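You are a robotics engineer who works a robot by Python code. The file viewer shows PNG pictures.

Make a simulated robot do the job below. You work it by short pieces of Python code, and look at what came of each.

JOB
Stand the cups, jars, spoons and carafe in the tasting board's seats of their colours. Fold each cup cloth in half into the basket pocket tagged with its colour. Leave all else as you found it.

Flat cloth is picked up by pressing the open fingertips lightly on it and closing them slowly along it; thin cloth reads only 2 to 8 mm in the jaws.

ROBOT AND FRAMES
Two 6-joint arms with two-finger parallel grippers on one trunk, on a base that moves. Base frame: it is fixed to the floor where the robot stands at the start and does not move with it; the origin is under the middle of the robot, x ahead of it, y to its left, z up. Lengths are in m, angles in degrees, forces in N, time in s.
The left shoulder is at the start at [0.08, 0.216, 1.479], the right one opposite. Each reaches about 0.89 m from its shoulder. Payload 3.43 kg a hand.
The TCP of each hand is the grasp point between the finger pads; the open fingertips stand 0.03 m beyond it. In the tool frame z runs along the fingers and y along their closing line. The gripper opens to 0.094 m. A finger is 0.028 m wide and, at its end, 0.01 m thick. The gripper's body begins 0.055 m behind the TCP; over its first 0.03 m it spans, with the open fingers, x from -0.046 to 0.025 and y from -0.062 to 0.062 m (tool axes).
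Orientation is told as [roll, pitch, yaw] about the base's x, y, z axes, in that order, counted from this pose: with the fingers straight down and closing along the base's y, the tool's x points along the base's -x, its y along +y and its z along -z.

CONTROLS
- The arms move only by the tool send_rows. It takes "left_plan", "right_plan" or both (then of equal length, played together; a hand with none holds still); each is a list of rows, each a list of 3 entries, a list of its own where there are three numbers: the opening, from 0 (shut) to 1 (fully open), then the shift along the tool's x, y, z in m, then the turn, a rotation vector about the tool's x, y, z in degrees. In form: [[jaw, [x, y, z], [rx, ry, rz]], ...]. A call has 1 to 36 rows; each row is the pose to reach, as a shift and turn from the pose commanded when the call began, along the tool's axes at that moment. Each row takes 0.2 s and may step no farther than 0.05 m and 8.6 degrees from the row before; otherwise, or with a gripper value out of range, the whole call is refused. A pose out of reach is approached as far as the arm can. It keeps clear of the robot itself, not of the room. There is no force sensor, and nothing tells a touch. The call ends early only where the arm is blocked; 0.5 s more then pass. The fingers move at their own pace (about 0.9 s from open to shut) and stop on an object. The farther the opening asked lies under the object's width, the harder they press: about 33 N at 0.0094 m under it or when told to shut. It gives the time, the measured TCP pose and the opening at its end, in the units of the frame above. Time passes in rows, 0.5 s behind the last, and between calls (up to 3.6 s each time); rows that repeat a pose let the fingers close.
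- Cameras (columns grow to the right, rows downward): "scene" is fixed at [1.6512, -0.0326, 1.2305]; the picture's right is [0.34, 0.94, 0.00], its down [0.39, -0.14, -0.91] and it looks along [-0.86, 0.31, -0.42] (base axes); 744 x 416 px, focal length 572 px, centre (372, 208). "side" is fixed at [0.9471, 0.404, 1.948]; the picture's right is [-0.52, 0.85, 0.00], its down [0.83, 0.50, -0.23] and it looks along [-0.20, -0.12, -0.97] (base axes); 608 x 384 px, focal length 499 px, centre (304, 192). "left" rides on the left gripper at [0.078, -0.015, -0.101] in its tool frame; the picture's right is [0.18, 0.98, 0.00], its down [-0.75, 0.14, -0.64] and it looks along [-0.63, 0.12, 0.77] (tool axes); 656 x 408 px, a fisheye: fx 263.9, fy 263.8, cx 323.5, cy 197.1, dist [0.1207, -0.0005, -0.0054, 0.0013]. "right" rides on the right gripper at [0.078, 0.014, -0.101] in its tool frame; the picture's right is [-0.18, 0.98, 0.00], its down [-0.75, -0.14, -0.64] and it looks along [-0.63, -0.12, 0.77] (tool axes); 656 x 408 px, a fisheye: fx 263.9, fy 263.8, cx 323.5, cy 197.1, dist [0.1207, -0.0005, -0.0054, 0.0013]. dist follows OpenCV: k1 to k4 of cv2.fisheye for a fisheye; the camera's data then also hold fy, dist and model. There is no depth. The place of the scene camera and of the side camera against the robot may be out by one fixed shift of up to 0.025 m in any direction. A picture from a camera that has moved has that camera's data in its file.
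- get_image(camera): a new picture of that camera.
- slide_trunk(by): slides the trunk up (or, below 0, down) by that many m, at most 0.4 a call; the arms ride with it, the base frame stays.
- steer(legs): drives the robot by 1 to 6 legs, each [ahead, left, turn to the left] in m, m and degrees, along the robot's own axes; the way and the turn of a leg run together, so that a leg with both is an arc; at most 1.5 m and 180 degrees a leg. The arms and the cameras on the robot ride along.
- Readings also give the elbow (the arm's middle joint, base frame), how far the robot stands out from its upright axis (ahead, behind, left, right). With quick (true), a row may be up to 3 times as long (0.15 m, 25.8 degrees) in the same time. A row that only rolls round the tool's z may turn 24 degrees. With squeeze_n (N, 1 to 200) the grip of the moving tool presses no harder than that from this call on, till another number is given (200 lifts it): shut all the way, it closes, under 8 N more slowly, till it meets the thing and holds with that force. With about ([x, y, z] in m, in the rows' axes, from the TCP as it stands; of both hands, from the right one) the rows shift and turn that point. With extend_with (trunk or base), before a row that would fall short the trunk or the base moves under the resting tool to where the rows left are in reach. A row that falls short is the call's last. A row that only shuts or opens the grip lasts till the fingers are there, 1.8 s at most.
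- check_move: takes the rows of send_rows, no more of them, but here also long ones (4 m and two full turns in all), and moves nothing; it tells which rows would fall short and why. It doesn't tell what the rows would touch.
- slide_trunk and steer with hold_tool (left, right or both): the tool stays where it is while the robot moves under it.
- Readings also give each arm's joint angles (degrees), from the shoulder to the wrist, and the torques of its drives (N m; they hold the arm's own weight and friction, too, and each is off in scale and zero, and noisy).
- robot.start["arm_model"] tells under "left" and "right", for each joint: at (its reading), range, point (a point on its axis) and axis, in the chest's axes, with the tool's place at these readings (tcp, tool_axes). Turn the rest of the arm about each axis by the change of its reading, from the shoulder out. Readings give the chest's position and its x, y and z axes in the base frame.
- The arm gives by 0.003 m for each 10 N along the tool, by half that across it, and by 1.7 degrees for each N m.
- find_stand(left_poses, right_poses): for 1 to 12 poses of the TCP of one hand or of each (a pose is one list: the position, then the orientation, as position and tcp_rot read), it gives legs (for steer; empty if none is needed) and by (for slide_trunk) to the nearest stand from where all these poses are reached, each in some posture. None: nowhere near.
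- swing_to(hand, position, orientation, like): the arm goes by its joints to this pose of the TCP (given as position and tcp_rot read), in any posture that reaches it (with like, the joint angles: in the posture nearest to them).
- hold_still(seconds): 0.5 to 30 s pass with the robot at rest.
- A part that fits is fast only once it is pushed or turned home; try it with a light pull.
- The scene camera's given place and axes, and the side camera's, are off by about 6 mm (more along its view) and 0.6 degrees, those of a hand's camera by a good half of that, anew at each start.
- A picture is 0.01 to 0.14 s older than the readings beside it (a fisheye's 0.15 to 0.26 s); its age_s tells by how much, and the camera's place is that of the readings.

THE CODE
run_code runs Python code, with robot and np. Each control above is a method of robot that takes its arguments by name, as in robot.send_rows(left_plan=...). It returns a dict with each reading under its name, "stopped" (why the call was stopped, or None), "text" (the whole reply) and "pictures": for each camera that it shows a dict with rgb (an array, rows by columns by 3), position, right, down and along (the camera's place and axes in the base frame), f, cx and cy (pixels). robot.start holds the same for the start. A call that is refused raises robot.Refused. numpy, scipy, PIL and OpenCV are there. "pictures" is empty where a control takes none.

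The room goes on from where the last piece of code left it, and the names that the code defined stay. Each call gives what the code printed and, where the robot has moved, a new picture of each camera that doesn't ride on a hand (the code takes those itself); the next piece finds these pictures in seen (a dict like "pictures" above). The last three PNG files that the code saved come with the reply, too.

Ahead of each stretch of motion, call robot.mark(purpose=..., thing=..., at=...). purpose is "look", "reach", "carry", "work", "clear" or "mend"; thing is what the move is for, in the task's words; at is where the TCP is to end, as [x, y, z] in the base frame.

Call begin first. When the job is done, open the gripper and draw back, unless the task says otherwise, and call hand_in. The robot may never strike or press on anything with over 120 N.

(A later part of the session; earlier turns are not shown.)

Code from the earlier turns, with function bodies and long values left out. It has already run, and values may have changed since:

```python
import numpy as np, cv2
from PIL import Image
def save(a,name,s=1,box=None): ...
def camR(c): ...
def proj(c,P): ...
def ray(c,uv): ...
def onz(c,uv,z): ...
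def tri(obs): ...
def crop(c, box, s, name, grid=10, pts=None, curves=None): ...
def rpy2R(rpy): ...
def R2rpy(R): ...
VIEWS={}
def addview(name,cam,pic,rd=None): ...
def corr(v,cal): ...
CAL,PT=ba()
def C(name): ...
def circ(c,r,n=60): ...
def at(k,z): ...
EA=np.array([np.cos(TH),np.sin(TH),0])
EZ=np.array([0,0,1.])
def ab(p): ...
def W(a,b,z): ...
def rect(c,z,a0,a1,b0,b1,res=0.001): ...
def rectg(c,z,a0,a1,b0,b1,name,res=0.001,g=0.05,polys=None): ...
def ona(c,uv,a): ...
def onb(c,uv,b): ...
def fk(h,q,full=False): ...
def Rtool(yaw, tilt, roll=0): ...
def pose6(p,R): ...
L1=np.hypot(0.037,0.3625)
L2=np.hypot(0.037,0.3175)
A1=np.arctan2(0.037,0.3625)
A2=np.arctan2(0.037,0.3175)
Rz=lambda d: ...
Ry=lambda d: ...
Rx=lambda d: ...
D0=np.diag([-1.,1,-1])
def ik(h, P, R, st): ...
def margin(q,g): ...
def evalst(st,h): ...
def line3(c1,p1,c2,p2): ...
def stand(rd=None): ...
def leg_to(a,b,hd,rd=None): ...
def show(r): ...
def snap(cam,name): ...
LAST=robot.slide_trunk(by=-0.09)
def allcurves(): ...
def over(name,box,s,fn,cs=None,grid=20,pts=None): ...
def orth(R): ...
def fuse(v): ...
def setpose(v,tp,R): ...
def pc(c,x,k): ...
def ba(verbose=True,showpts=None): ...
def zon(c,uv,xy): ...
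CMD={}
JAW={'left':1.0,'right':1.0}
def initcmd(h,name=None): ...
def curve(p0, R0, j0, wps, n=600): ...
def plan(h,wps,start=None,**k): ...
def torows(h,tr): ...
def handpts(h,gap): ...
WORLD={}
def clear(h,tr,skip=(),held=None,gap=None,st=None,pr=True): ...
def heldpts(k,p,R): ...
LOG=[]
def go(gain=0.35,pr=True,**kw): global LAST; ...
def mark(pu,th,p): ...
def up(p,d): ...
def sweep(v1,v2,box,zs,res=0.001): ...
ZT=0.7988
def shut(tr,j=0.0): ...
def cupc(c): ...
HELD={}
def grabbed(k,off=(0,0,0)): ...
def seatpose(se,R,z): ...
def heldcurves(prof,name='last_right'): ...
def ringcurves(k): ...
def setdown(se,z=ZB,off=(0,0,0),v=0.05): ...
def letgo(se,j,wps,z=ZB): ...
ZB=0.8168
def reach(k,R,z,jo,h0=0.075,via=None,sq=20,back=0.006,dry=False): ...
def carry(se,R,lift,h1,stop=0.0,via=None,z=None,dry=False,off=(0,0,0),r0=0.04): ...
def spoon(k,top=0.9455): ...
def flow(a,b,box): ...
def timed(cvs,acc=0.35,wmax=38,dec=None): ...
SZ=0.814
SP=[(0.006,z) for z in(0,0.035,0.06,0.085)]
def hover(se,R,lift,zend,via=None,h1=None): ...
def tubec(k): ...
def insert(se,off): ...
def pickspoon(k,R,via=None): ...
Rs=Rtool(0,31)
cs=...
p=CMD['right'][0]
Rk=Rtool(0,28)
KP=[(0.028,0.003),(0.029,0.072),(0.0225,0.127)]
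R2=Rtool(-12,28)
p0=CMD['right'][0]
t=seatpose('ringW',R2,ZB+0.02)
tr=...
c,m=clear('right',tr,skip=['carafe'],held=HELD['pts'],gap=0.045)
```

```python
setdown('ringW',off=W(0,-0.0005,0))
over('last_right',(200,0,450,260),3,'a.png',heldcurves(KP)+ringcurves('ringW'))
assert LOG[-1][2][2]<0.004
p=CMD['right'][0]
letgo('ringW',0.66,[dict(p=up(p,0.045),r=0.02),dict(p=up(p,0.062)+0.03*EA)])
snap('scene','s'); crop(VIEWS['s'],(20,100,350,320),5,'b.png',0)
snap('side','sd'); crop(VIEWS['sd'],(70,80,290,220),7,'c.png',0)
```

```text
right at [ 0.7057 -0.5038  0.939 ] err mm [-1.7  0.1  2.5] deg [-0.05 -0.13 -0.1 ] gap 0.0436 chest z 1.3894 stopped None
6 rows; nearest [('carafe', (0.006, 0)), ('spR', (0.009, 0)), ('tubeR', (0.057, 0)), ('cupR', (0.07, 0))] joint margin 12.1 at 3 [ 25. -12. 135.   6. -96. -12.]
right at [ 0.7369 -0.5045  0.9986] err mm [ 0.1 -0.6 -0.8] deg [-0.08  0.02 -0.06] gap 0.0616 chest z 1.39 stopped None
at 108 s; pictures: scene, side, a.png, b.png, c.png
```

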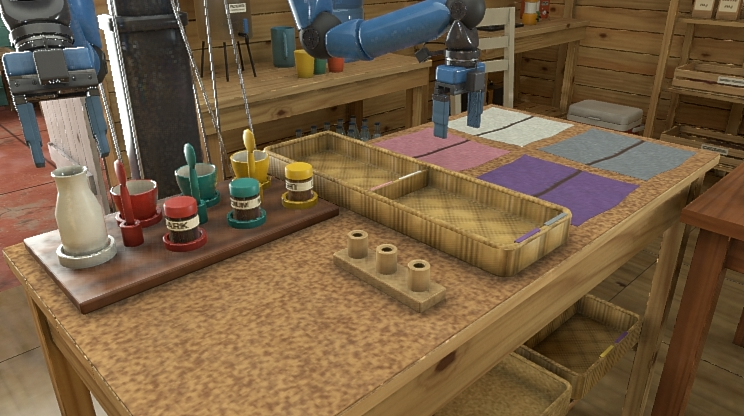

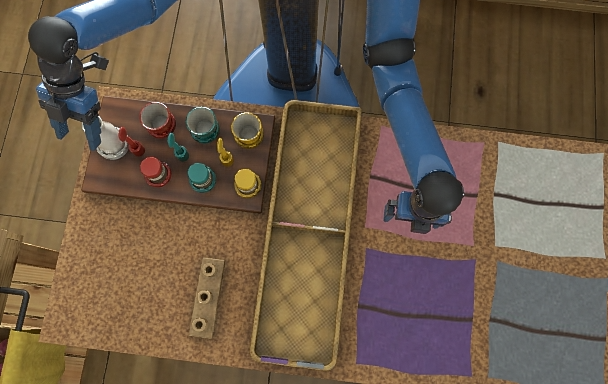

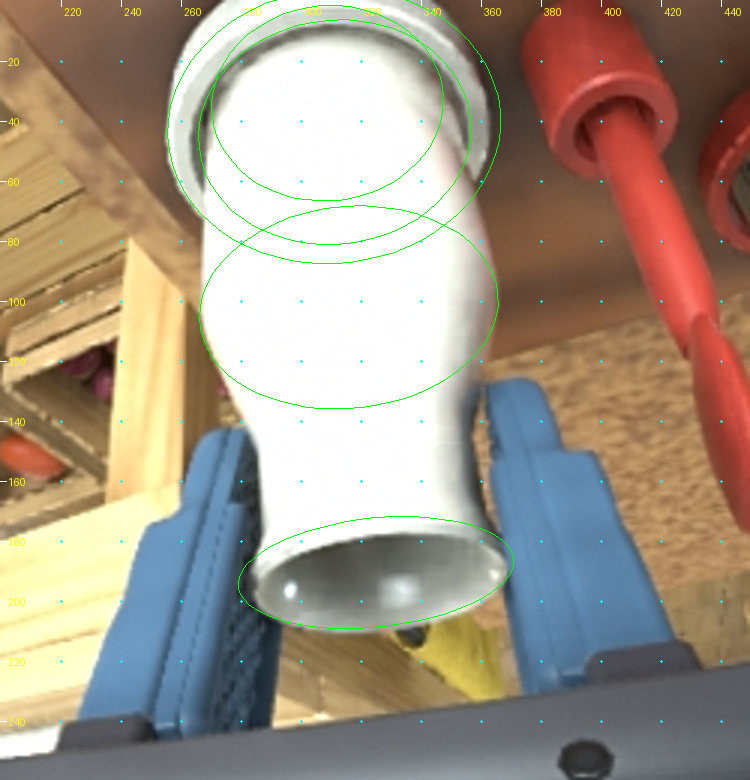

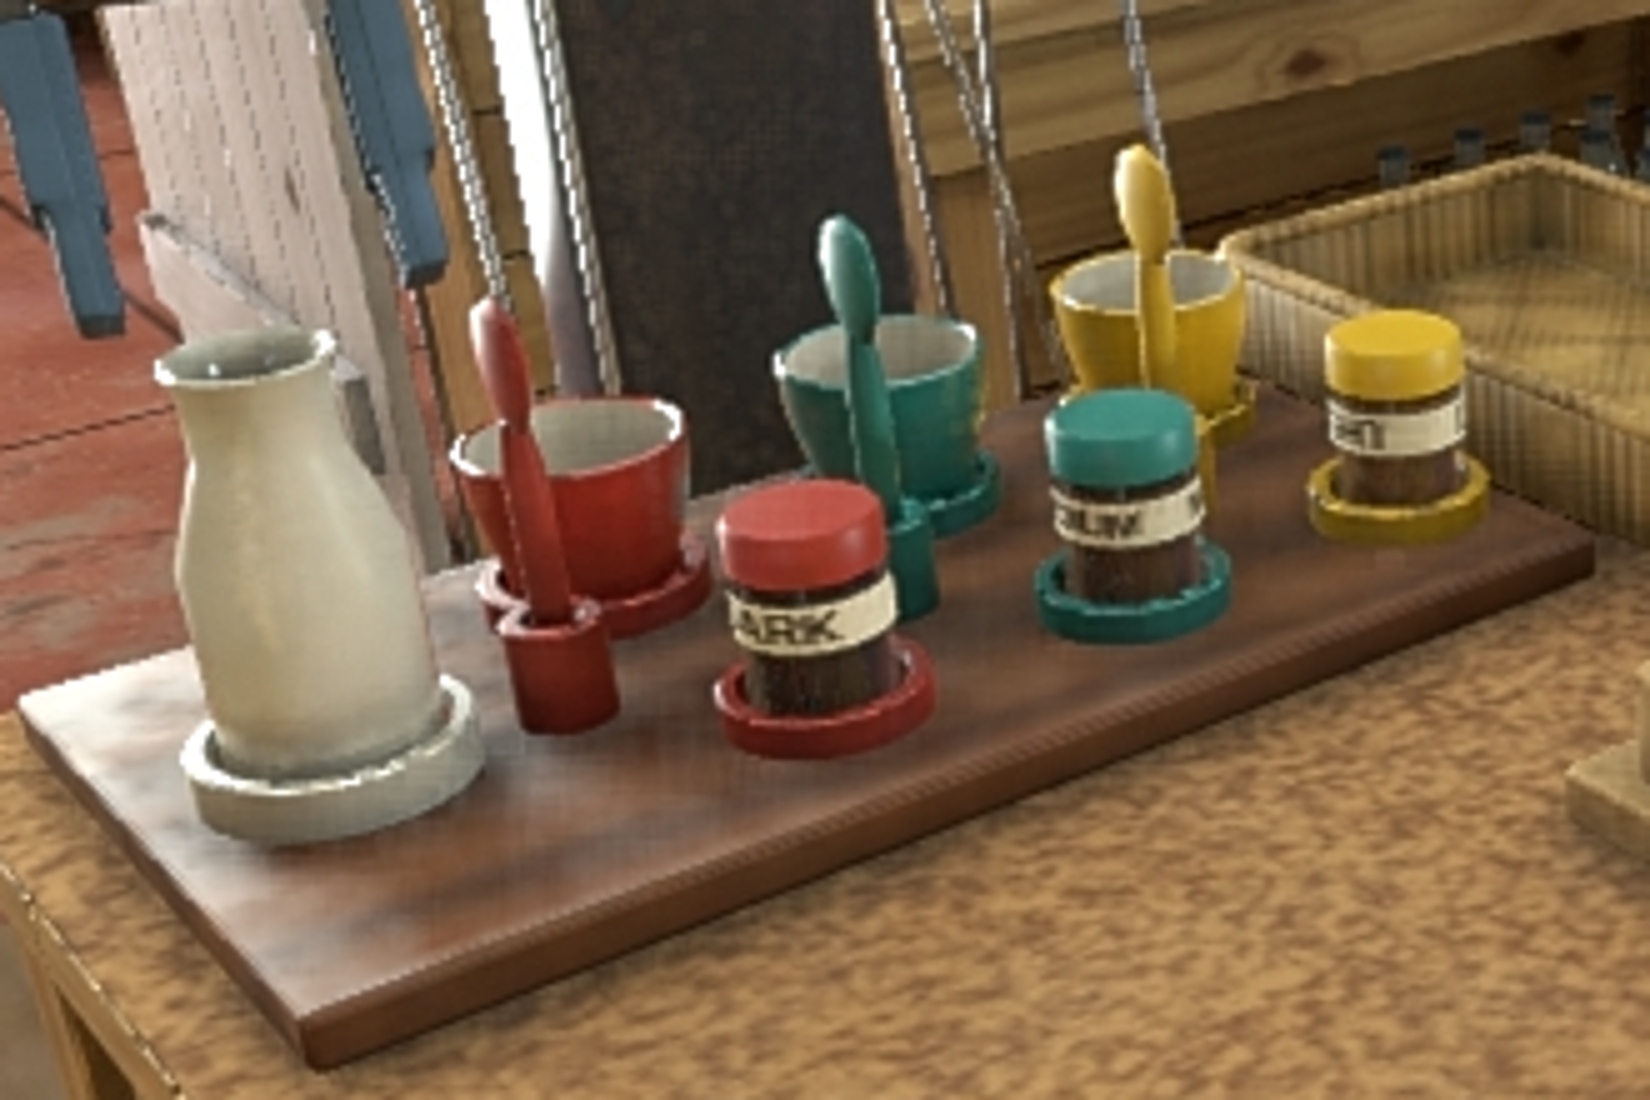

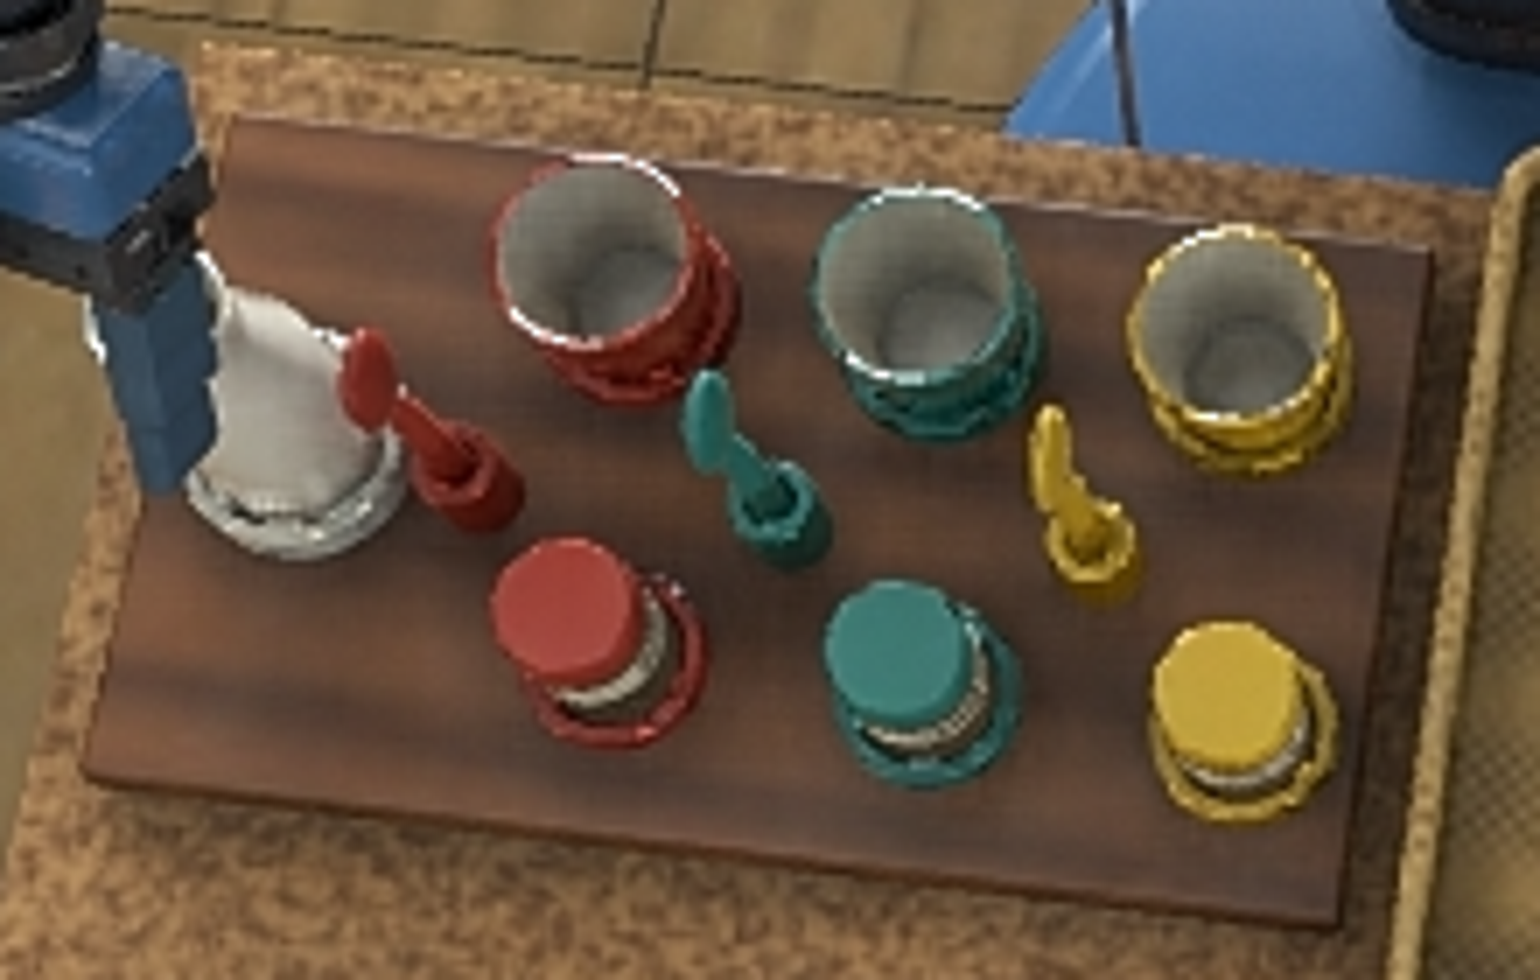

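```python
sd=C('side0')
def clothedges(c,box,seed,z=0.8005,res=0.001,tol=28):
    im=rect(c,z,*box,res); lab=cv2.cvtColor(cv2.GaussianBlur(im,(0,0),1),cv2.COLOR_RGB2LAB).astype(float)
    i,j=int((box[1]-seed[0])/res),int((box[3]-seed[1])/res); ref=np.median(lab[i-10:i+10,j-10:j+10].reshape(-1,3),0)
    cork=np.array([140,138,158.]); d=np.linalg.norm((lab-ref)[...,1:],axis=2)<np.linalg.norm((lab-cork)[...,1:],axis=2)
    d&=im.sum(2)>0
    d=cv2.morphologyEx(d.astype(np.uint8),cv2.MORPH_OPEN,np.ones((5,5))); d=cv2.morphologyEx(d,cv2.MORPH_CLOSE,np.ones((15,3)))
    n,l=cv2.connectedComponents(d); return l==l[i,j]
BOX={'pink':(0.56,0.858,0.08,0.38),'white':(0.56,0.858,0.378,0.67),'purple':(0.853,1.15,0.08,0.38),'grey':(0.853,1.15,0.378,0.67)}
CL={}
for k,box in BOX.items():
    m=clothedges(sd,box,((box[0]+box[1])/2-0.05,(box[2]+box[3])/2)); A=box[1]-np.arange(m.shape[0])*0.001; B=box[3]-np.arange(m.shape[1])*0.001
    ac=A[m.any(1)].mean(); row=m[np.abs(A-ac+0.025)<0.008].mean(0)>0.5; row2=m[np.abs(A-ac-0.03)<0.008].mean(0)>0.5
    b0,b1=(B[row].min()+B[row2].min())/2,(B[row].max()+B[row2].max())/2; out=[]
    for b in(b0+0.03,b1-0.03):
        col=m[:,np.abs(B-b)<0.01].mean(1)>0.5; out.append((round(A[col].min(),4),round(A[col].max(),4),round((A[col].min()+A[col].max())/2,4),round(b,4)))
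    CL[k]=out; print(k,round(b0,4),round(b1,4),[tuple(map(float,o)) for o in out])
def seg(a,b,n): return a+(b-a)*np.linspace(0,1,n)[:,None]
def armballs(h,p,R,gap,st):
    q,g=ik(h,p,R,st); H=p+handpts(h,gap)@R.T
    X=np.r_[seg(g['S'],g['E'],10),seg(g['E'],g['Wc'],14),seg(g['Wc'],p-0.125*R[:,2],4),H]
    return X,np.r_[[0.055]*10,np.linspace(0.05,0.038,14),[0.04]*4,np.zeros(len(H))],q,g
BK=dict(a0=0.557,a1=1.141,b0=-0.117,b1=0.062,t=0.010,z=0.849)
WALLS=[((0.557,-0.117,0.79),(1.141,-0.107,0.849)),((0.557,0.052,0.79),(1.141,0.062,0.849)),((0.557,-0.117,0.79),(0.567,0.062,0.849)),((1.13,-0.117,0.79),(1.141,0.062,0.849)),((0.845,-0.117,0.79),(0.853,0.062,0.84))]
def two(L,Rr,st,pr=True):
    best={}
    def upd(k,d,i):
        if d<best.get(k,(9e9,))[0]: best[k]=(round(float(d),3),i)
    for i,(l,r) in enumerate(zip(L,Rr)):
        B={}
        for h,(p,R,j) in(('left',l),('right',r)):
            X,rad,q,g=armballs(h,p,R,j*0.094,st); B[h]=(X,rad); upd('joint_'+h,margin(q,g),i); Y=ab(X)
            for lo,hi in WALLS: upd('basket',(np.linalg.norm(np.maximum(np.maximum(np.array(lo)-Y,Y-np.array(hi)),0),axis=1)-rad).min(),i)
            for k,(c,sh) in WORLD.items():
                rr=np.linalg.norm(X[:,:2]-c[:2],axis=1)
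                for ra,z0,z1 in sh:
                    d=(np.hypot(np.maximum(rr-ra,0),np.maximum(np.maximum(X[:,2]-c[2]-z1,c[2]+z0-X[:,2]),0))-rad).min(); upd(k,d,i)
        D=np.linalg.norm(B['left'][0][:,None]-B['right'][0][None],axis=2)-B['left'][1][:,None]-B['right'][1][None]; upd('arms',D.min(),i)
    th=min([(v,k) for k,v in best.items() if k in WORLD]); o=dict(jl=best['joint_left'],jr=best['joint_right'],arms=best['arms'],basket=best['basket'],thing=th)
    if pr: print(len(L),'rows',o)
    return o
def Rhand(yaw,ta=0,tb=0):
    # yaw about the vertical; then the fingers point toward +a by ta and toward +b by tb degrees
    return Rz(24.1)@Ry(-ta)@Rx(tb)@Rz(yaw)@D0
def pair(c,ang,z,s=0.19,tl=(0,0),tr=(0,0),j=0.0,yl=0,yr=0):
    # c: middle (a,b); ang: turn of the fold line from b; z: fingertip height
    e=np.array([-np.sin(np.radians(ang)),np.cos(np.radians(ang))])*s/2; out=[]
    for sg,yaw,t in((1,-90+ang+yl,tl),(-1,90+ang+yr,tr)):
        R=Rhand(yaw,*t); out.append((W(c[0]+sg*e[0],c[1]+sg*e[1],z)-0.03*R[:,2],R,j))
    return out
def keys(ks,st,pr=True): return two([k[0] for k in ks],[k[1] for k in ks],st,pr)
for b0 in(0.04,0.08,0.12):
  for zc in(1.42,1.46,1.5):
    print(b0,zc,end=' '); keys([pair((0.71,0.229),0,0.8),pair((0.71,0.229),0,0.92),pair((0.71,0.17),-45,0.925),pair((0.706,0.08),-90,0.925),pair((0.706,-0.045),-90,0.868),pair((0.706,-0.073),-90,0.81)],(0.324,b0,0,zc))
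```

```text
pink 0.1015 0.3555 [(0.577, 0.828, 0.7025, 0.1315), (0.591, 0.839, 0.715, 0.3255)]
white 0.3915 0.6455 [(0.583, 0.833, 0.708, 0.4215), (0.583, 0.832, 0.7075, 0.6155)]
purple 0.1045 0.356 [(0.876, 1.124, 1.0, 0.1345), (0.874, 1.122, 0.998, 0.326)]
grey 0.394 0.648 [(0.869, 1.118, 0.9935, 0.424), (0.877, 1.103, 0.99, 0.618)]
0.04 1.42 6 rows {'jl': (0.264, 1), 'jr': (-0.521, 3), 'arms': (-0.007, 3), 'basket': (0.018, 5), 'thing': ((0.025, 5), 'jarY')}
0.04 1.46 6 rows {'jl': (7.638, 2), 'jr': (6.797, 3), 'arms': (-0.008, 3), 'basket': (0.018, 5), 'thing': ((0.025, 5), 'jarY')}
0.04 1.5 6 rows {'jl': (-2.56, 5), 'jr': (14.005, 3), 'arms': (-0.008, 3), 'basket': (0.018, 5), 'thing': ((0.025, 5), 'jarY')}
0.08 1.42 6 rows {'jl': (0.242, 1), 'jr': (-0.705, 3), 'arms': (0.007, 3), 'basket': (0.018, 5), 'thing': ((0.025, 5), 'jarY')}
0.08 1.46 6 rows {'jl': (0.967, 5), 'jr': (6.782, 3), 'arms': (0.006, 3), 'basket': (0.018, 5), 'thing': ((0.025, 5), 'jarY')}
0.08 1.5 6 rows {'jl': (-16.554, 5), 'jr': (14.067, 2), 'arms': (0.006, 3), 'basket': (0.018, 5), 'thing': ((0.025, 5), 'jarY')}
0.12 1.42 6 rows {'jl': (0.241, 1), 'jr': (-0.688, 2), 'arms': (0.019, 3), 'basket': (0.018, 5), 'thing': ((0.025, 5), 'jarY')}
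0.12 1.46 6 rows {'jl': (-14.719, 5), 'jr': (6.734, 2), 'arms': (0.02, 3), 'basket': (0.018, 5), 'thing': ((0.025, 5), 'jarY')}
0.12 1.5 6 rows {'jl': (-31.702, 5), 'jr': (13.994, 2), 'arms': (0.019, 3), 'basket': (0.018, 5), 'thing': ((0.025, 5), 'jarY')}
at 108 s; pictures: none, as the robot has not moved
```

```python
from scipy.optimize import minimize
import time
FOOT=np.array([(0.245,0.16),(0.225,0.20),(0.16,0.295),(0.10,0.31),(0.245,-0.16),(0.225,-0.20),(0.16,-0.295),(0.10,-0.31)])
def a_of(hd,front=0.572): return front-(FOOT@np.array([np.cos(np.radians(hd)),-np.sin(np.radians(hd))])).max()
def wristgeo(h,p,R,st):
    s=1 if h=='left' else -1; hd=np.radians(24.1+st[2]); c,sn=np.cos(hd),np.sin(hd)
    S=W(st[0],st[1],st[3])+np.array([0.0797*c-s*0.2157*sn,0.0797*sn+s*0.2157*c,0]); Wc=p-0.205*R[:,2]; d=Wc-S
    r=np.hypot(d[0],d[1]); D=np.hypot(r,d[2]); e=np.arccos(np.clip((D*D-L1*L1-L2*L2)/(2*L1*L2),-1,1))
    u=np.arctan2(r,-d[2])-np.arctan2(L2*np.sin(e),L1+L2*np.cos(e)); hz=np.array([d[0]/r,d[1]/r,0])
    E=S+L1*(np.sin(u)*hz-np.cos(u)*EZ); f=u+e+A2; fd=np.sin(f)*hz-np.cos(f)*EZ
    q6=np.degrees(np.arccos(np.clip(fd@R[:,2],-1,1)))
    m=min(115-q6,147-np.degrees(e+A1+A2),(L1+L2-D)*700)
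    X=np.r_[seg(E,Wc,12),seg(Wc,p-0.125*R[:,2],3)]; rad=np.r_[np.linspace(0.05,0.038,12),[0.04]*3]
    return m,X,rad,E
HP={h:handpts(h,0.01)[::3] for h in('left','right')}
def quick(k,st):
    (ml,Xl,rl,El),(mr,Xr,rr,Er)=wristgeo('left',k[0][0],k[0][1],st),wristgeo('right',k[1][0],k[1][1],st)
    Hl=k[0][0]+HP['left']@k[0][1].T; Hr=k[1][0]+HP['right']@k[1][1].T
    Xl=np.r_[Xl,Hl]; Xr=np.r_[Xr,Hr]; rl=np.r_[rl,np.zeros(len(Hl))]; rr=np.r_[rr,np.zeros(len(Hr))]
    da=(np.linalg.norm(Xl[:,None]-Xr[None],axis=2)-rl[:,None]-rr[None]).min()
    X=np.r_[Xl,Xr]; rad=np.r_[rl,rr]; Y=ab(X); de=9
    for lo,hi in WALLS: de=min(de,(np.linalg.norm(np.maximum(np.maximum(np.array(lo)-Y,Y-np.array(hi)),0),axis=1)-rad).min())
    for n in('jarY','cupY','spY','spT'):
        c,sh=WORLD[n]; ra=max(s[0] for s in sh); top=c[2]+max(s[2] for s in sh)
        de=min(de,(np.hypot(np.maximum(np.linalg.norm(X[:,:2]-c[:2],axis=1)-ra,0),np.maximum(X[:,2]-top,0))-rad).min())
    return ml,mr,da,de
def besttilt(c,z,st,sgn,s=0.19):
    def f(t):
        ml,mr,da,de=quick(pair(c,-90,z,s,t[:2],t[2:]),st)
        tb=np.array([t[1],t[3]])*sgn
        return (t[0]**2+t[2]**2)/100+(np.minimum(tb,0)**2).sum()/50+(tb**2).sum()/600+max(0,7-ml)**2+max(0,7-mr)**2+(max(0,0.03-da)*600)**2+(max(0,0.014-de)*1000)**2
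    r=minimize(f,[10,0,5,5],method='Nelder-Mead',options=dict(xatol=0.5,fatol=0.05,initial_simplex=np.array([10,0,5,5])+np.r_[np.zeros((1,4)),np.eye(4)*8]))
    return round(r.fun,1),r.x.round(0).tolist(),np.round(quick(pair(c,-90,z,s,r.x[:2],r.x[2:]),st),3).tolist()
t0=time.time()
for name,ac,zcs in(('near',0.706,(1.38,1.42,1.46)),('far',0.992,(1.22,1.26,1.30))):
    res=[]
    for hd in(0,-15,-30):
        for b0 in(0.0,0.06,0.12,0.18,0.24):
            for zc in zcs:
                st=(a_of(hd),b0,hd,zc); e=besttilt((ac,-0.073),0.81,st,1); s=besttilt((ac,0.07),0.925,st,1)
                res.append((round(e[0]+0.5*s[0],1),np.round(st,3).tolist(),e,s))
    for r in sorted(res)[:7]: print(name,r)
print(time.time()-t0)
```

```text
near (np.float64(0.2), [0.277, 0.12, -30.0, 1.46], (np.float64(0.2), [0.0, -2.0, 1.0, -2.0], [34.299, 28.665, 0.056, 0.014]), (np.float64(0.1), [-1.0, -0.0, 1.0, 6.0], [8.061, 12.113, 0.03, 0.075]))
near (np.float64(0.2), [0.277, 0.18, -30.0, 1.46], (np.float64(0.2), [0.0, -2.0, 1.0, -2.0], [10.914, 28.902, 0.071, 0.014]), (np.float64(0.0), [-0.0, 0.0, -0.0, 0.0], [10.029, 8.278, 0.033, 0.076]))
near (np.float64(0.2), [0.294, 0.12, -15.0, 1.46], (np.float64(0.2), [0.0, -2.0, -0.0, -2.0], [8.966, 27.1, 0.064, 0.014]), (np.float64(0.0), [0.0, -0.0, 0.0, 4.0], [10.986, 9.274, 0.032, 0.075]))
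near (np.float64(0.2), [0.327, 0.06, 0.0, 1.46], (np.float64(0.2), [0.0, -2.0, 1.0, -2.0], [12.279, 29.412, 0.057, 0.014]), (np.float64(0.1), [-0.0, -0.0, 1.0, 7.0], [10.902, 13.018, 0.03, 0.074]))
near (np.float64(0.2), [0.327, 0.12, 0.0, 1.42], (np.float64(0.2), [1.0, -2.0, 1.0, -2.0], [6.974, 23.856, 0.063, 0.014]), (np.float64(0.1), [1.0, -0.0, 2.0, 8.0], [6.957, 7.003, 0.049, 0.074]))
near (np.float64(0.3), [0.294, 0.06, -15.0, 1.46], (np.float64(0.2), [-0.0, -2.0, 0.0, -2.0], [30.11, 26.936, 0.048, 0.014]), (np.float64(0.2), [-1.0, -0.0, 2.0, 9.0], [8.46, 14.575, 0.03, 0.074]))
near (np.float64(0.4), [0.277, 0.06, -30.0, 1.46], (np.float64(0.2), [1.0, -2.0, 0.0, -2.0], [33.374, 28.4, 0.038, 0.014]), (np.float64(0.3), [0.0, -1.0, 1.0, 13.0], [8.34, 16.962, 0.03, 0.073]))
far (np.float64(5.9), [0.277, 0.12, -30.0, 1.22], (np.float64(5.6), [14.0, -11.0, 7.0, -1.0], [6.873, 20.188, 0.03, 0.013]), (np.float64(0.6), [1.0, 1.0, 2.0, 18.0], [8.854, 14.678, 0.03, 0.072]))
far (np.float64(6.3), [0.277, 0.06, -30.0, 1.26], (np.float64(5.8), [11.0, -10.0, 15.0, -1.0], [6.837, 26.579, 0.03, 0.013]), (np.float64(1.0), [1.0, -0.0, 3.0, 24.0], [9.1, 7.065, 0.034, 0.071]))
far (np.float64(6.8), [0.277, 0.06, -30.0, 1.22], (np.float64(6.2), [9.0, -5.0, 20.0, -0.0], [6.893, 28.062, 0.03, 0.013]), (np.float64(1.2), [-5.0, 2.0, 1.0, 23.0], [6.83, 7.067, 0.031, 0.071]))
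far (np.float64(8.0), [0.277, 0.0, -30.0, 1.26], (np.float64(7.1), [5.0, -10.0, 19.0, -1.0], [6.72, 28.728, 0.03, 0.013]), (np.float64(1.9), [-3.0, -3.0, 7.0, 26.0], [7.036, 6.966, 0.035, 0.071]))
far (np.float64(8.4), [0.294, 0.0, -15.0, 1.22], (np.float64(8.0), [12.0, -12.0, 17.0, -0.0], [6.963, 17.199, 0.03, 0.013]), (np.float64(0.8), [-0.0, -1.0, 1.0, 21.0], [6.946, 8.503, 0.03, 0.071]))
far (np.float64(8.6), [0.277, 0.06, -30.0, 1.3], (np.float64(8.1), [16.0, -8.0, 19.0, -1.0], [7.016, 24.495, 0.03, 0.013]), (np.float64(1.0), [-2.0, -2.0, 6.0, 17.0], [11.905, 7.248, 0.03, 0.073]))
far (np.float64(9.2), [0.277, 0.0, -30.0, 1.3], (np.float64(8.1), [10.0, -6.0, 23.0, -0.0], [6.686, 25.279, 0.03, 0.013]), (np.float64(2.2), [1.0, -0.0, 9.0, 28.0], [12.063, 6.941, 0.038, 0.071]))
51.60053300857544
at 108 s; pictures: none, as the robot has not moved
```

```python
def ride(r0,r1):
    # the commanded poses ride with the chest
    for h in('left','right'):
        v=fuse(snap(h,'last_'+h)); CMD[h]=[v['tp'].copy(),v['tR'].copy()]
def drive(a,b,hd,**k):
    global LAST
    lg=leg_to(a,b,hd); r0=LAST; LAST=robot.steer(legs=[lg],**k); ride(r0,LAST); print('leg',np.round(lg,3),'t',LAST['time_s']-r0['time_s'],'stand',np.round(stand(),4),LAST['stopped'])
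def trunk(zc,**k):
    global LAST
    r0=LAST; LAST=robot.slide_trunk(by=float(zc-LAST['chest position'][2]),**k); ride(r0,LAST); print('stand',np.round(stand(),4),LAST['stopped'])
mark('reach','pink cup cloth',W(0.7025,0.1315,0.828))
trunk(1.46); drive(0.324,0.075,0); show(LAST)
```

```text
stand [ 0.3238 -0.1607 -0.7344  1.4586] None
leg [-0.001  0.236  0.734] t 2.5 stand [ 0.3252  0.0744 -0.2265  1.4591] None
t 112.0 stopped None stand [ 0.3252  0.0744 -0.2265  1.4591]
left ab [0.8056 0.4274 0.9737] rpy [-0.1, 0.0, 23.9] gap 0.0941 q [19.3, 12.0, 0.0, 96.8, 0.0, -108.8, -19.3]
right ab [ 0.7409 -0.2667  1.0683] rpy [-0.2, -28.2, 12.6] gap 0.0616 q [23.2, -8.3, 0.0, 133.8, 5.5, -97.7, -9.8]
at 112 s; pictures: scene, side
```

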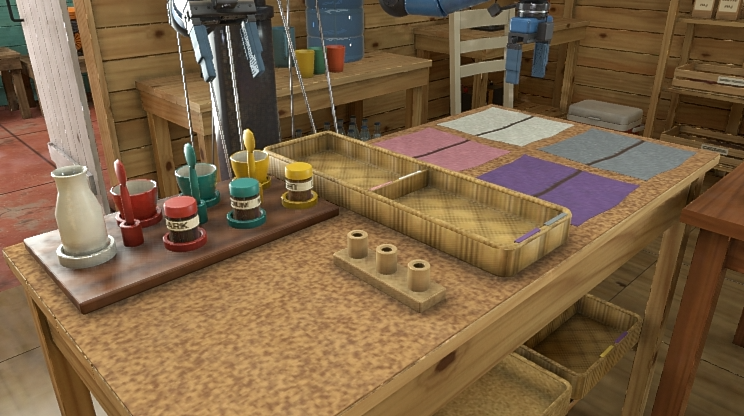

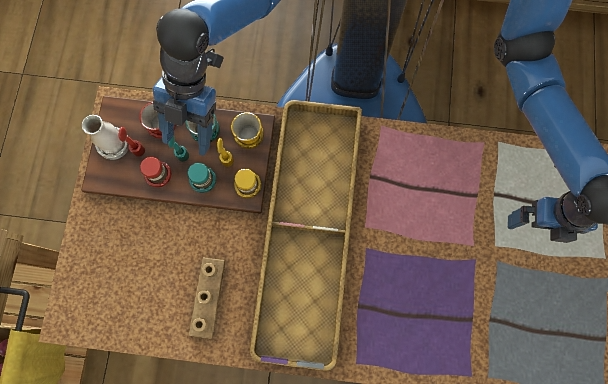

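```python
def plan2(wl,wr,start=None,**k):
    s=start or [(CMD[h][0],CMD[h][1],JAW[h]) for h in('left','right')]
    return timed([curve(*s[0],wl),curve(*s[1],wr)],**k)
def wp(k,**kw): return dict(p=k[0],R=k[1],j=k[2],**kw)
def setcloth(r,l):
    global CC,ANG,SPAN
    r=np.array(r); l=np.array(l); CC=(r+l)/2; d=l-r; SPAN=np.linalg.norm(d); ANG=np.degrees(np.arctan2(-d[0],d[1])); print(CC,ANG,SPAN)
setcloth((0.7025,0.1315),(0.715,0.3255)); ZC=0.8005; JO=0.48
k1=pair(CC,ANG,ZC+0.05,SPAN,j=JO); k2=pair(CC,ANG,ZC+0.005,SPAN,j=JO)
mid=(W(0.72,-0.03,1.01),Rhand(45,14,0),JO)
L,Rr=plan2([dict(p=0.5*(CMD['left'][0]+k1[0][0])+[0,0,0.01],R=Rhand(-47),j=0.7,r=0.1),wp(k1[0],r=0.04),wp(k2[0],v=0.1)],[wp(mid,r=0.15),wp(k1[1],r=0.04),wp(k2[1],v=0.1)],dec=7)
two(L,Rr,stand())
print(robot.check_move(left_plan=torows('left',L),right_plan=torows('right',Rr))['text'])
def carrykeys(ac,ztop=0.925):
    return [pair(CC,ANG,0.90,SPAN),pair((0.5*(CC[0]+ac),0.19),-45,ztop,SPAN,tr=(0,3)),pair((ac,0.10),-90,ztop,SPAN,tr=(0,7))]
def laykeys(ac):
    return [pair((ac,0.045),-90,0.918,SPAN,tr=(0,7)),pair((ac,-0.04),-90,0.868,SPAN,tr=(0,2)),pair((ac,-0.073),-90,0.813,SPAN)]
ks=[k2]+carrykeys(0.706)+laykeys(0.706); keys(ks,stand())
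print(robot.check_move(left_plan=torows('left',[L[8]]+[k[0] for k in ks]),right_plan=torows('right',[Rr[8]]+[k[1] for k in ks]))['text'])
```

```text
[0.70875 0.2285 ] -3.6866421729571277 0.1944022890811731
20 rows {'jl': (6.275, 0), 'jr': (12.152, 8), 'arms': (0.102, 17), 'basket': (0.033, 13), 'thing': ((0.074, 3), 'spY')}
every row is in reach
7 rows {'jl': (4.807, 6), 'jr': (9.056, 2), 'arms': (0.022, 3), 'basket': (0.018, 6), 'thing': ((0.028, 6), 'jarY')}
every row is in reach
at 112 s; pictures: scene, side
```

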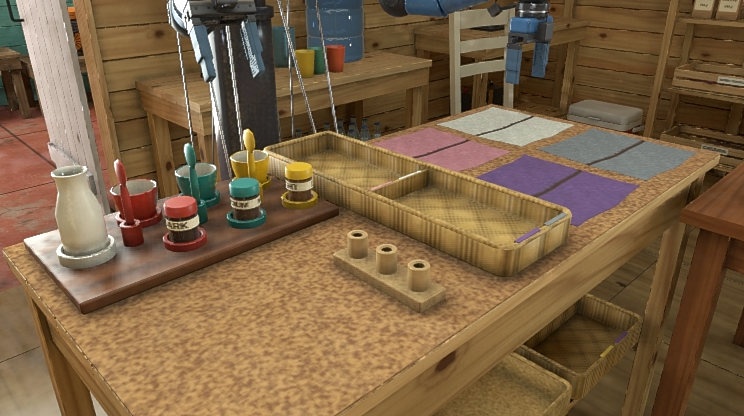

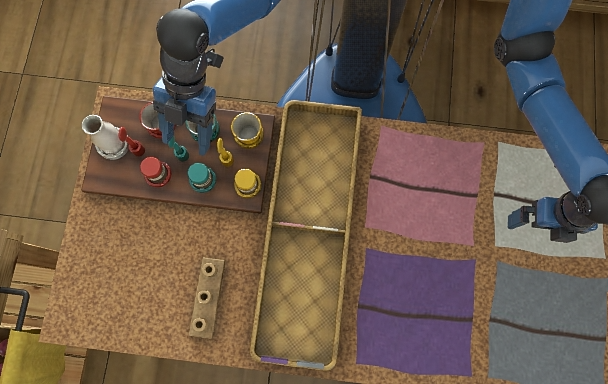

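```python
mark('reach','pink cup cloth',k2[1][0]); go(left=L,right=Rr,gain=0.6)
print(LAST['left_joint torques'],LAST['right_joint torques'])
def line(k): return [np.array([W(CC[0]+t*np.sin(np.radians(-ANG)),CC[1]+t*np.cos(np.radians(ANG)),ZC) for t in np.linspace(-0.127,0.127,30)])]
over('last_left',(100,0,560,260),3.2,'a.png',line(0)); over('last_right',(100,0,560,260),3.2,'b.png',line(0))
snap('scene','s'); over('s',(350,60,540,200),8,'c.png',line(0),0)
```

```text
left at [0.7159 0.3227 0.8373] err mm [ 0.9 -2.8  1.8] deg [-0.04  0.3  -0.16] gap 0.0449 chest z 1.4597 stopped None
right at [0.7017 0.13   0.8346] err mm [-0.8 -1.5 -0.9] deg [0.1  0.28 0.05] gap 0.0448 chest z 1.4597 stopped None
[-0.25, 4.19, -0.31, 6.98, 0.09, -0.07, -0.04] [-0.34, 11.11, -0.18, 7.19, 0.38, 0.06, -0.04]
at 116 s; pictures: scene, side, a.png, b.png, c.png
```

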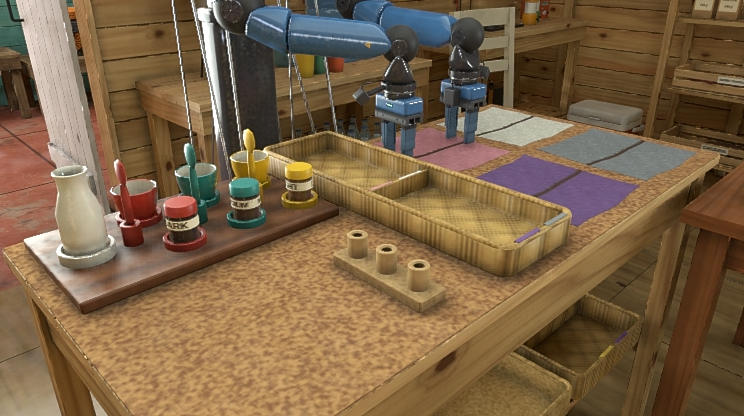

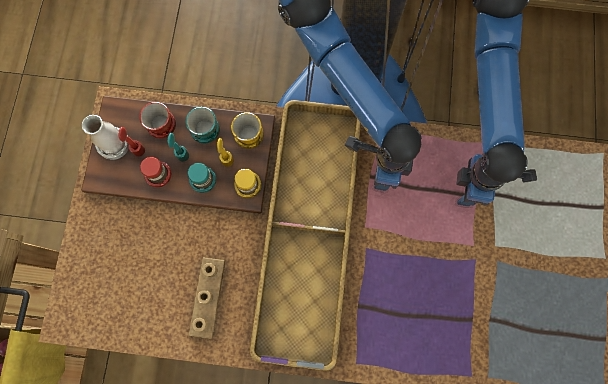

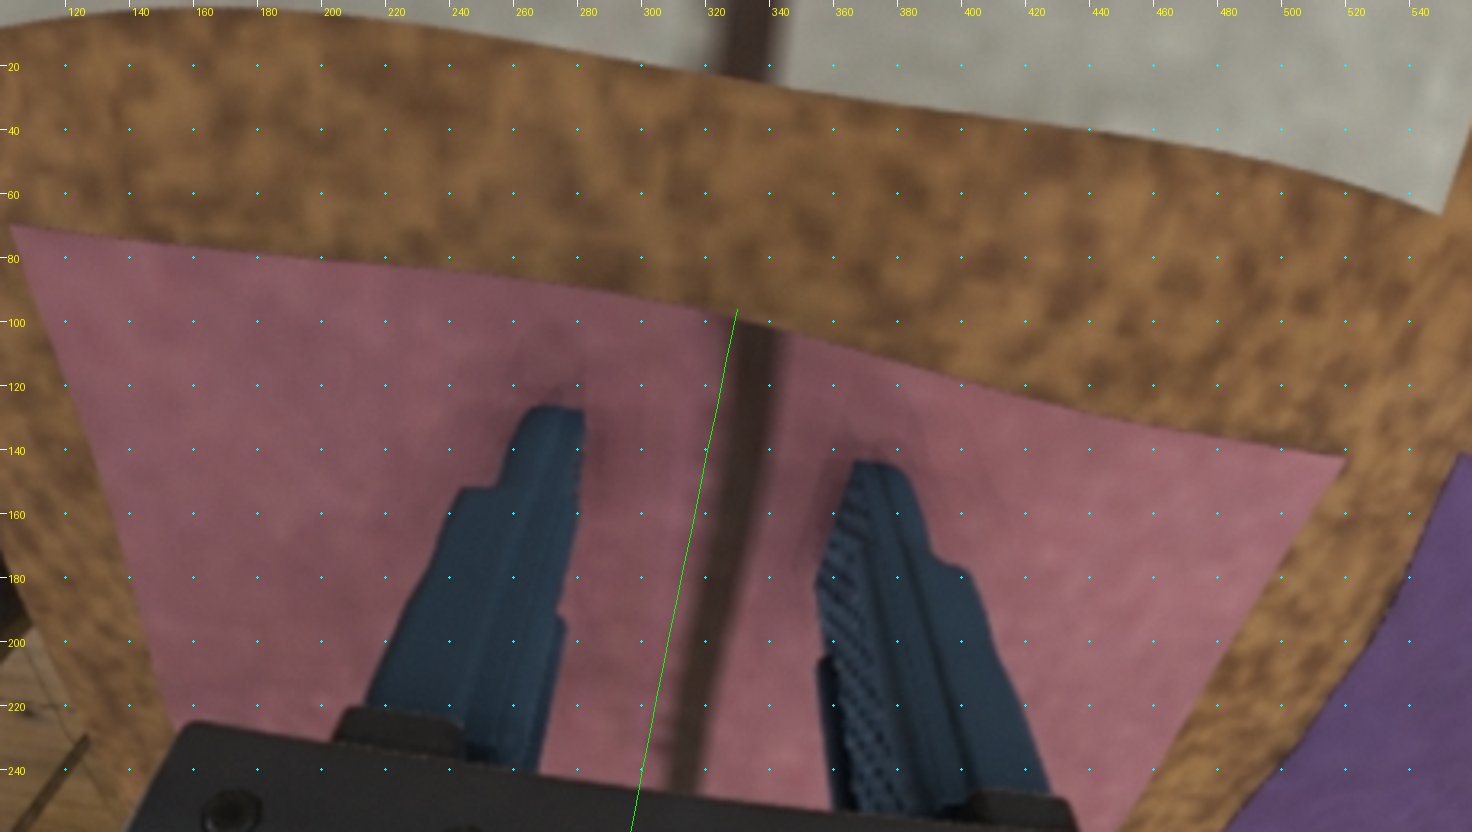

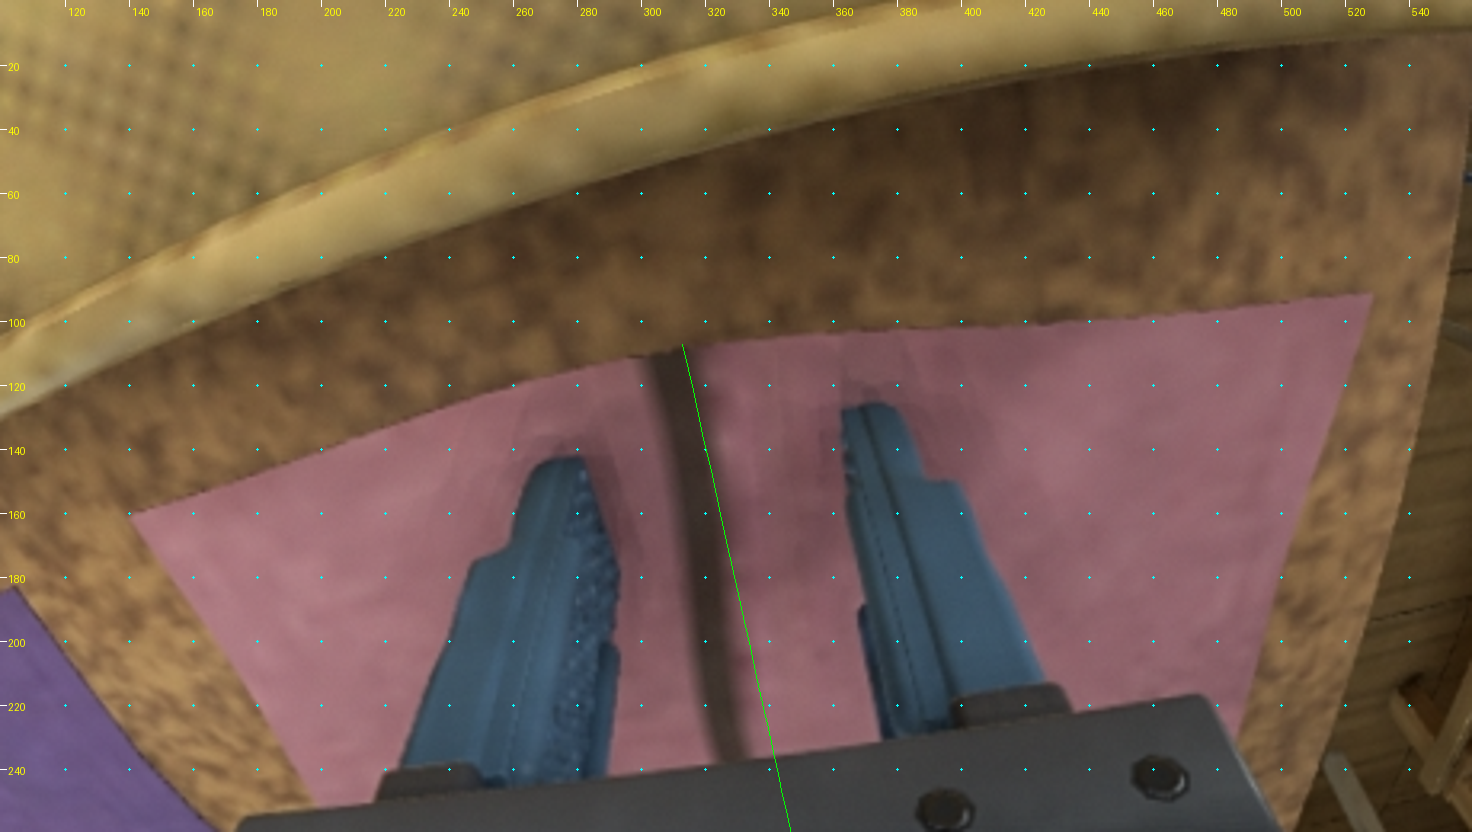

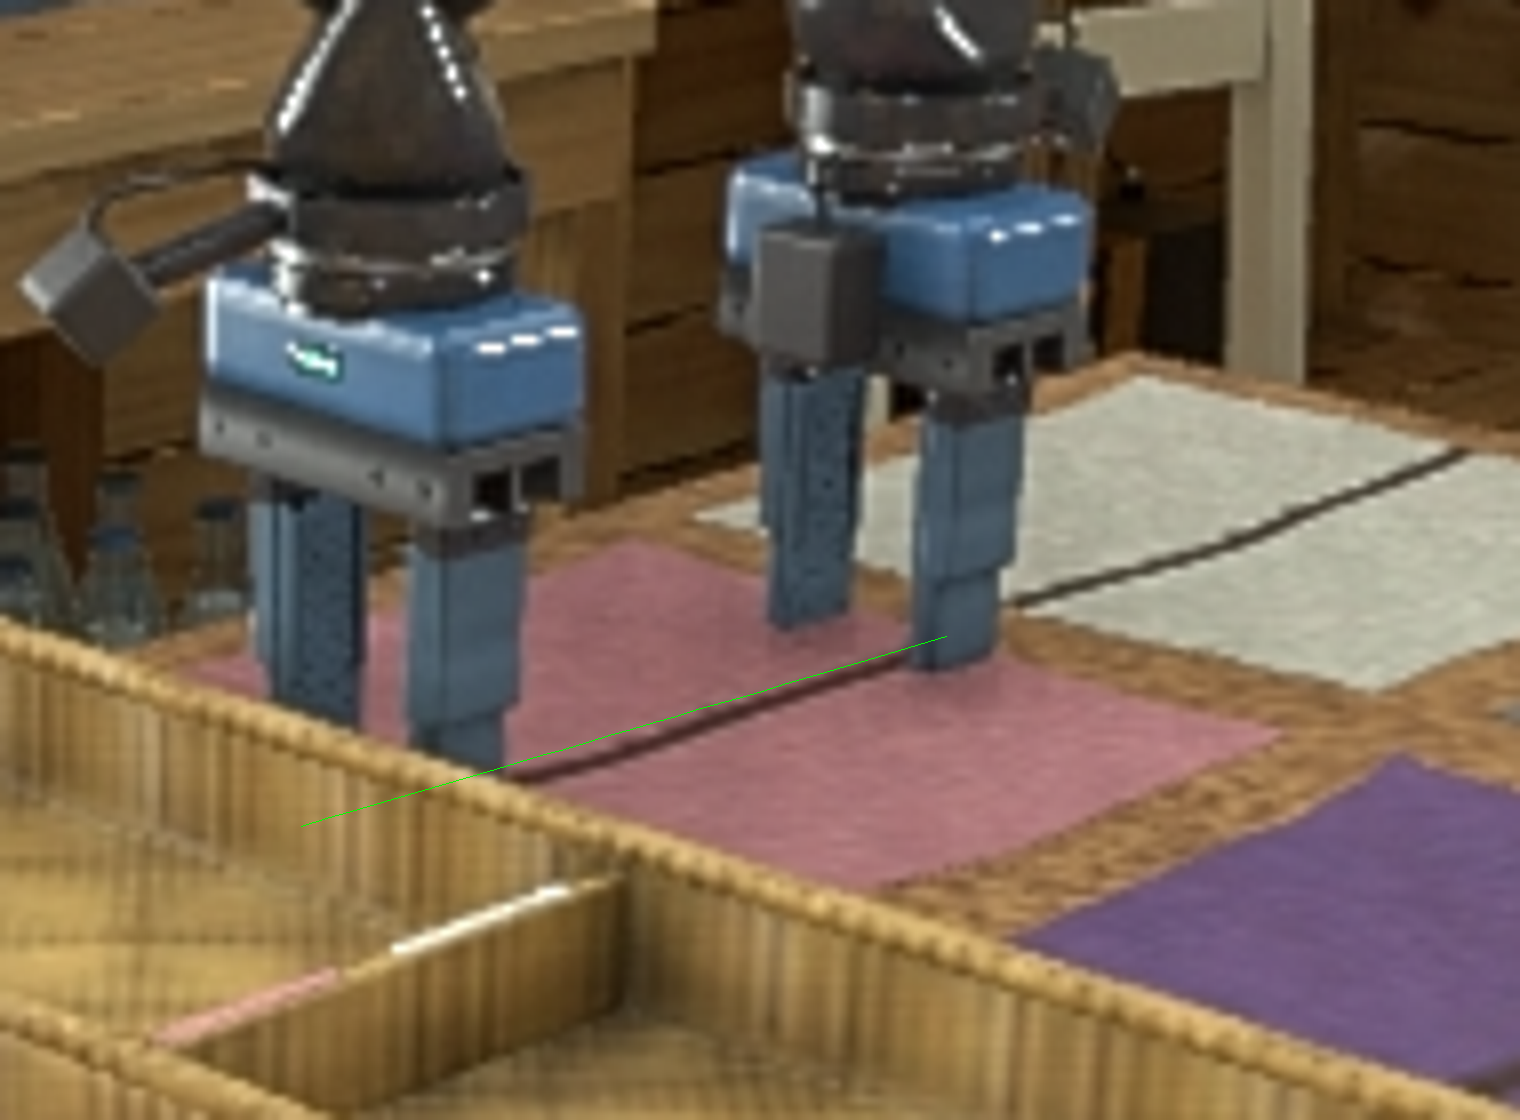

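```python
def pinch(name,zp=0.7972,steps=8):
    k=pair(CC,ANG,zp,SPAN,j=JO); tr={}
    for h,(p,R,j) in zip(('left','right'),k):
        p0=CMD[h][0]; tr[h]=[(p0+(p-p0)*0.6,R,JO),(p,R,JO)]+[(p,R,float(x)) for x in np.linspace(JO,0,steps+1)[1:]]
    mark('work',name,k[1][0]); go(gain=0,squeeze_n=200,**tr)
    print(LAST['left_joint torques'],LAST['right_joint torques'])
def look(sb=(330,60,580,230),ss=6.5):
    a=crop(VIEWS['last_left'],(100,0,560,260),2.6,None,0); b=crop(VIEWS['last_right'],(100,0,560,260),2.6,None,0)
    im=Image.new('RGB',(a.width,a.height*2)); im.paste(a,(0,0)); im.paste(b,(0,a.height)); im.save('a.png')
    snap('scene','s'); crop(VIEWS['s'],sb,ss,'b.png',0)
    snap('side','sd'); crop(VIEWS['sd'],(240,80,520,384),4.5,'c.png',0)
pinch('pink cup cloth'); look()
```

```text
left at [0.7149 0.3244 0.8315] err mm [-0.1 -1.1  4.3] deg [ 0.28 -0.09  0.19] gap 0.0017 chest z 1.4588 stopped None
right at [0.7023 0.1308 0.8307] err mm [-0.2 -0.7  3.5] deg [ 0.02 -0.13  0.15] gap 0.0021 chest z 1.4588 stopped None
[-0.45, 2.05, -0.24, 3.13, 0.18, 0.33, -0.07] [0.11, 9.66, 0.02, 5.01, 0.25, 0.36, -0.08]
at 123 s; pictures: scene, side, a.png, b.png, c.png
```

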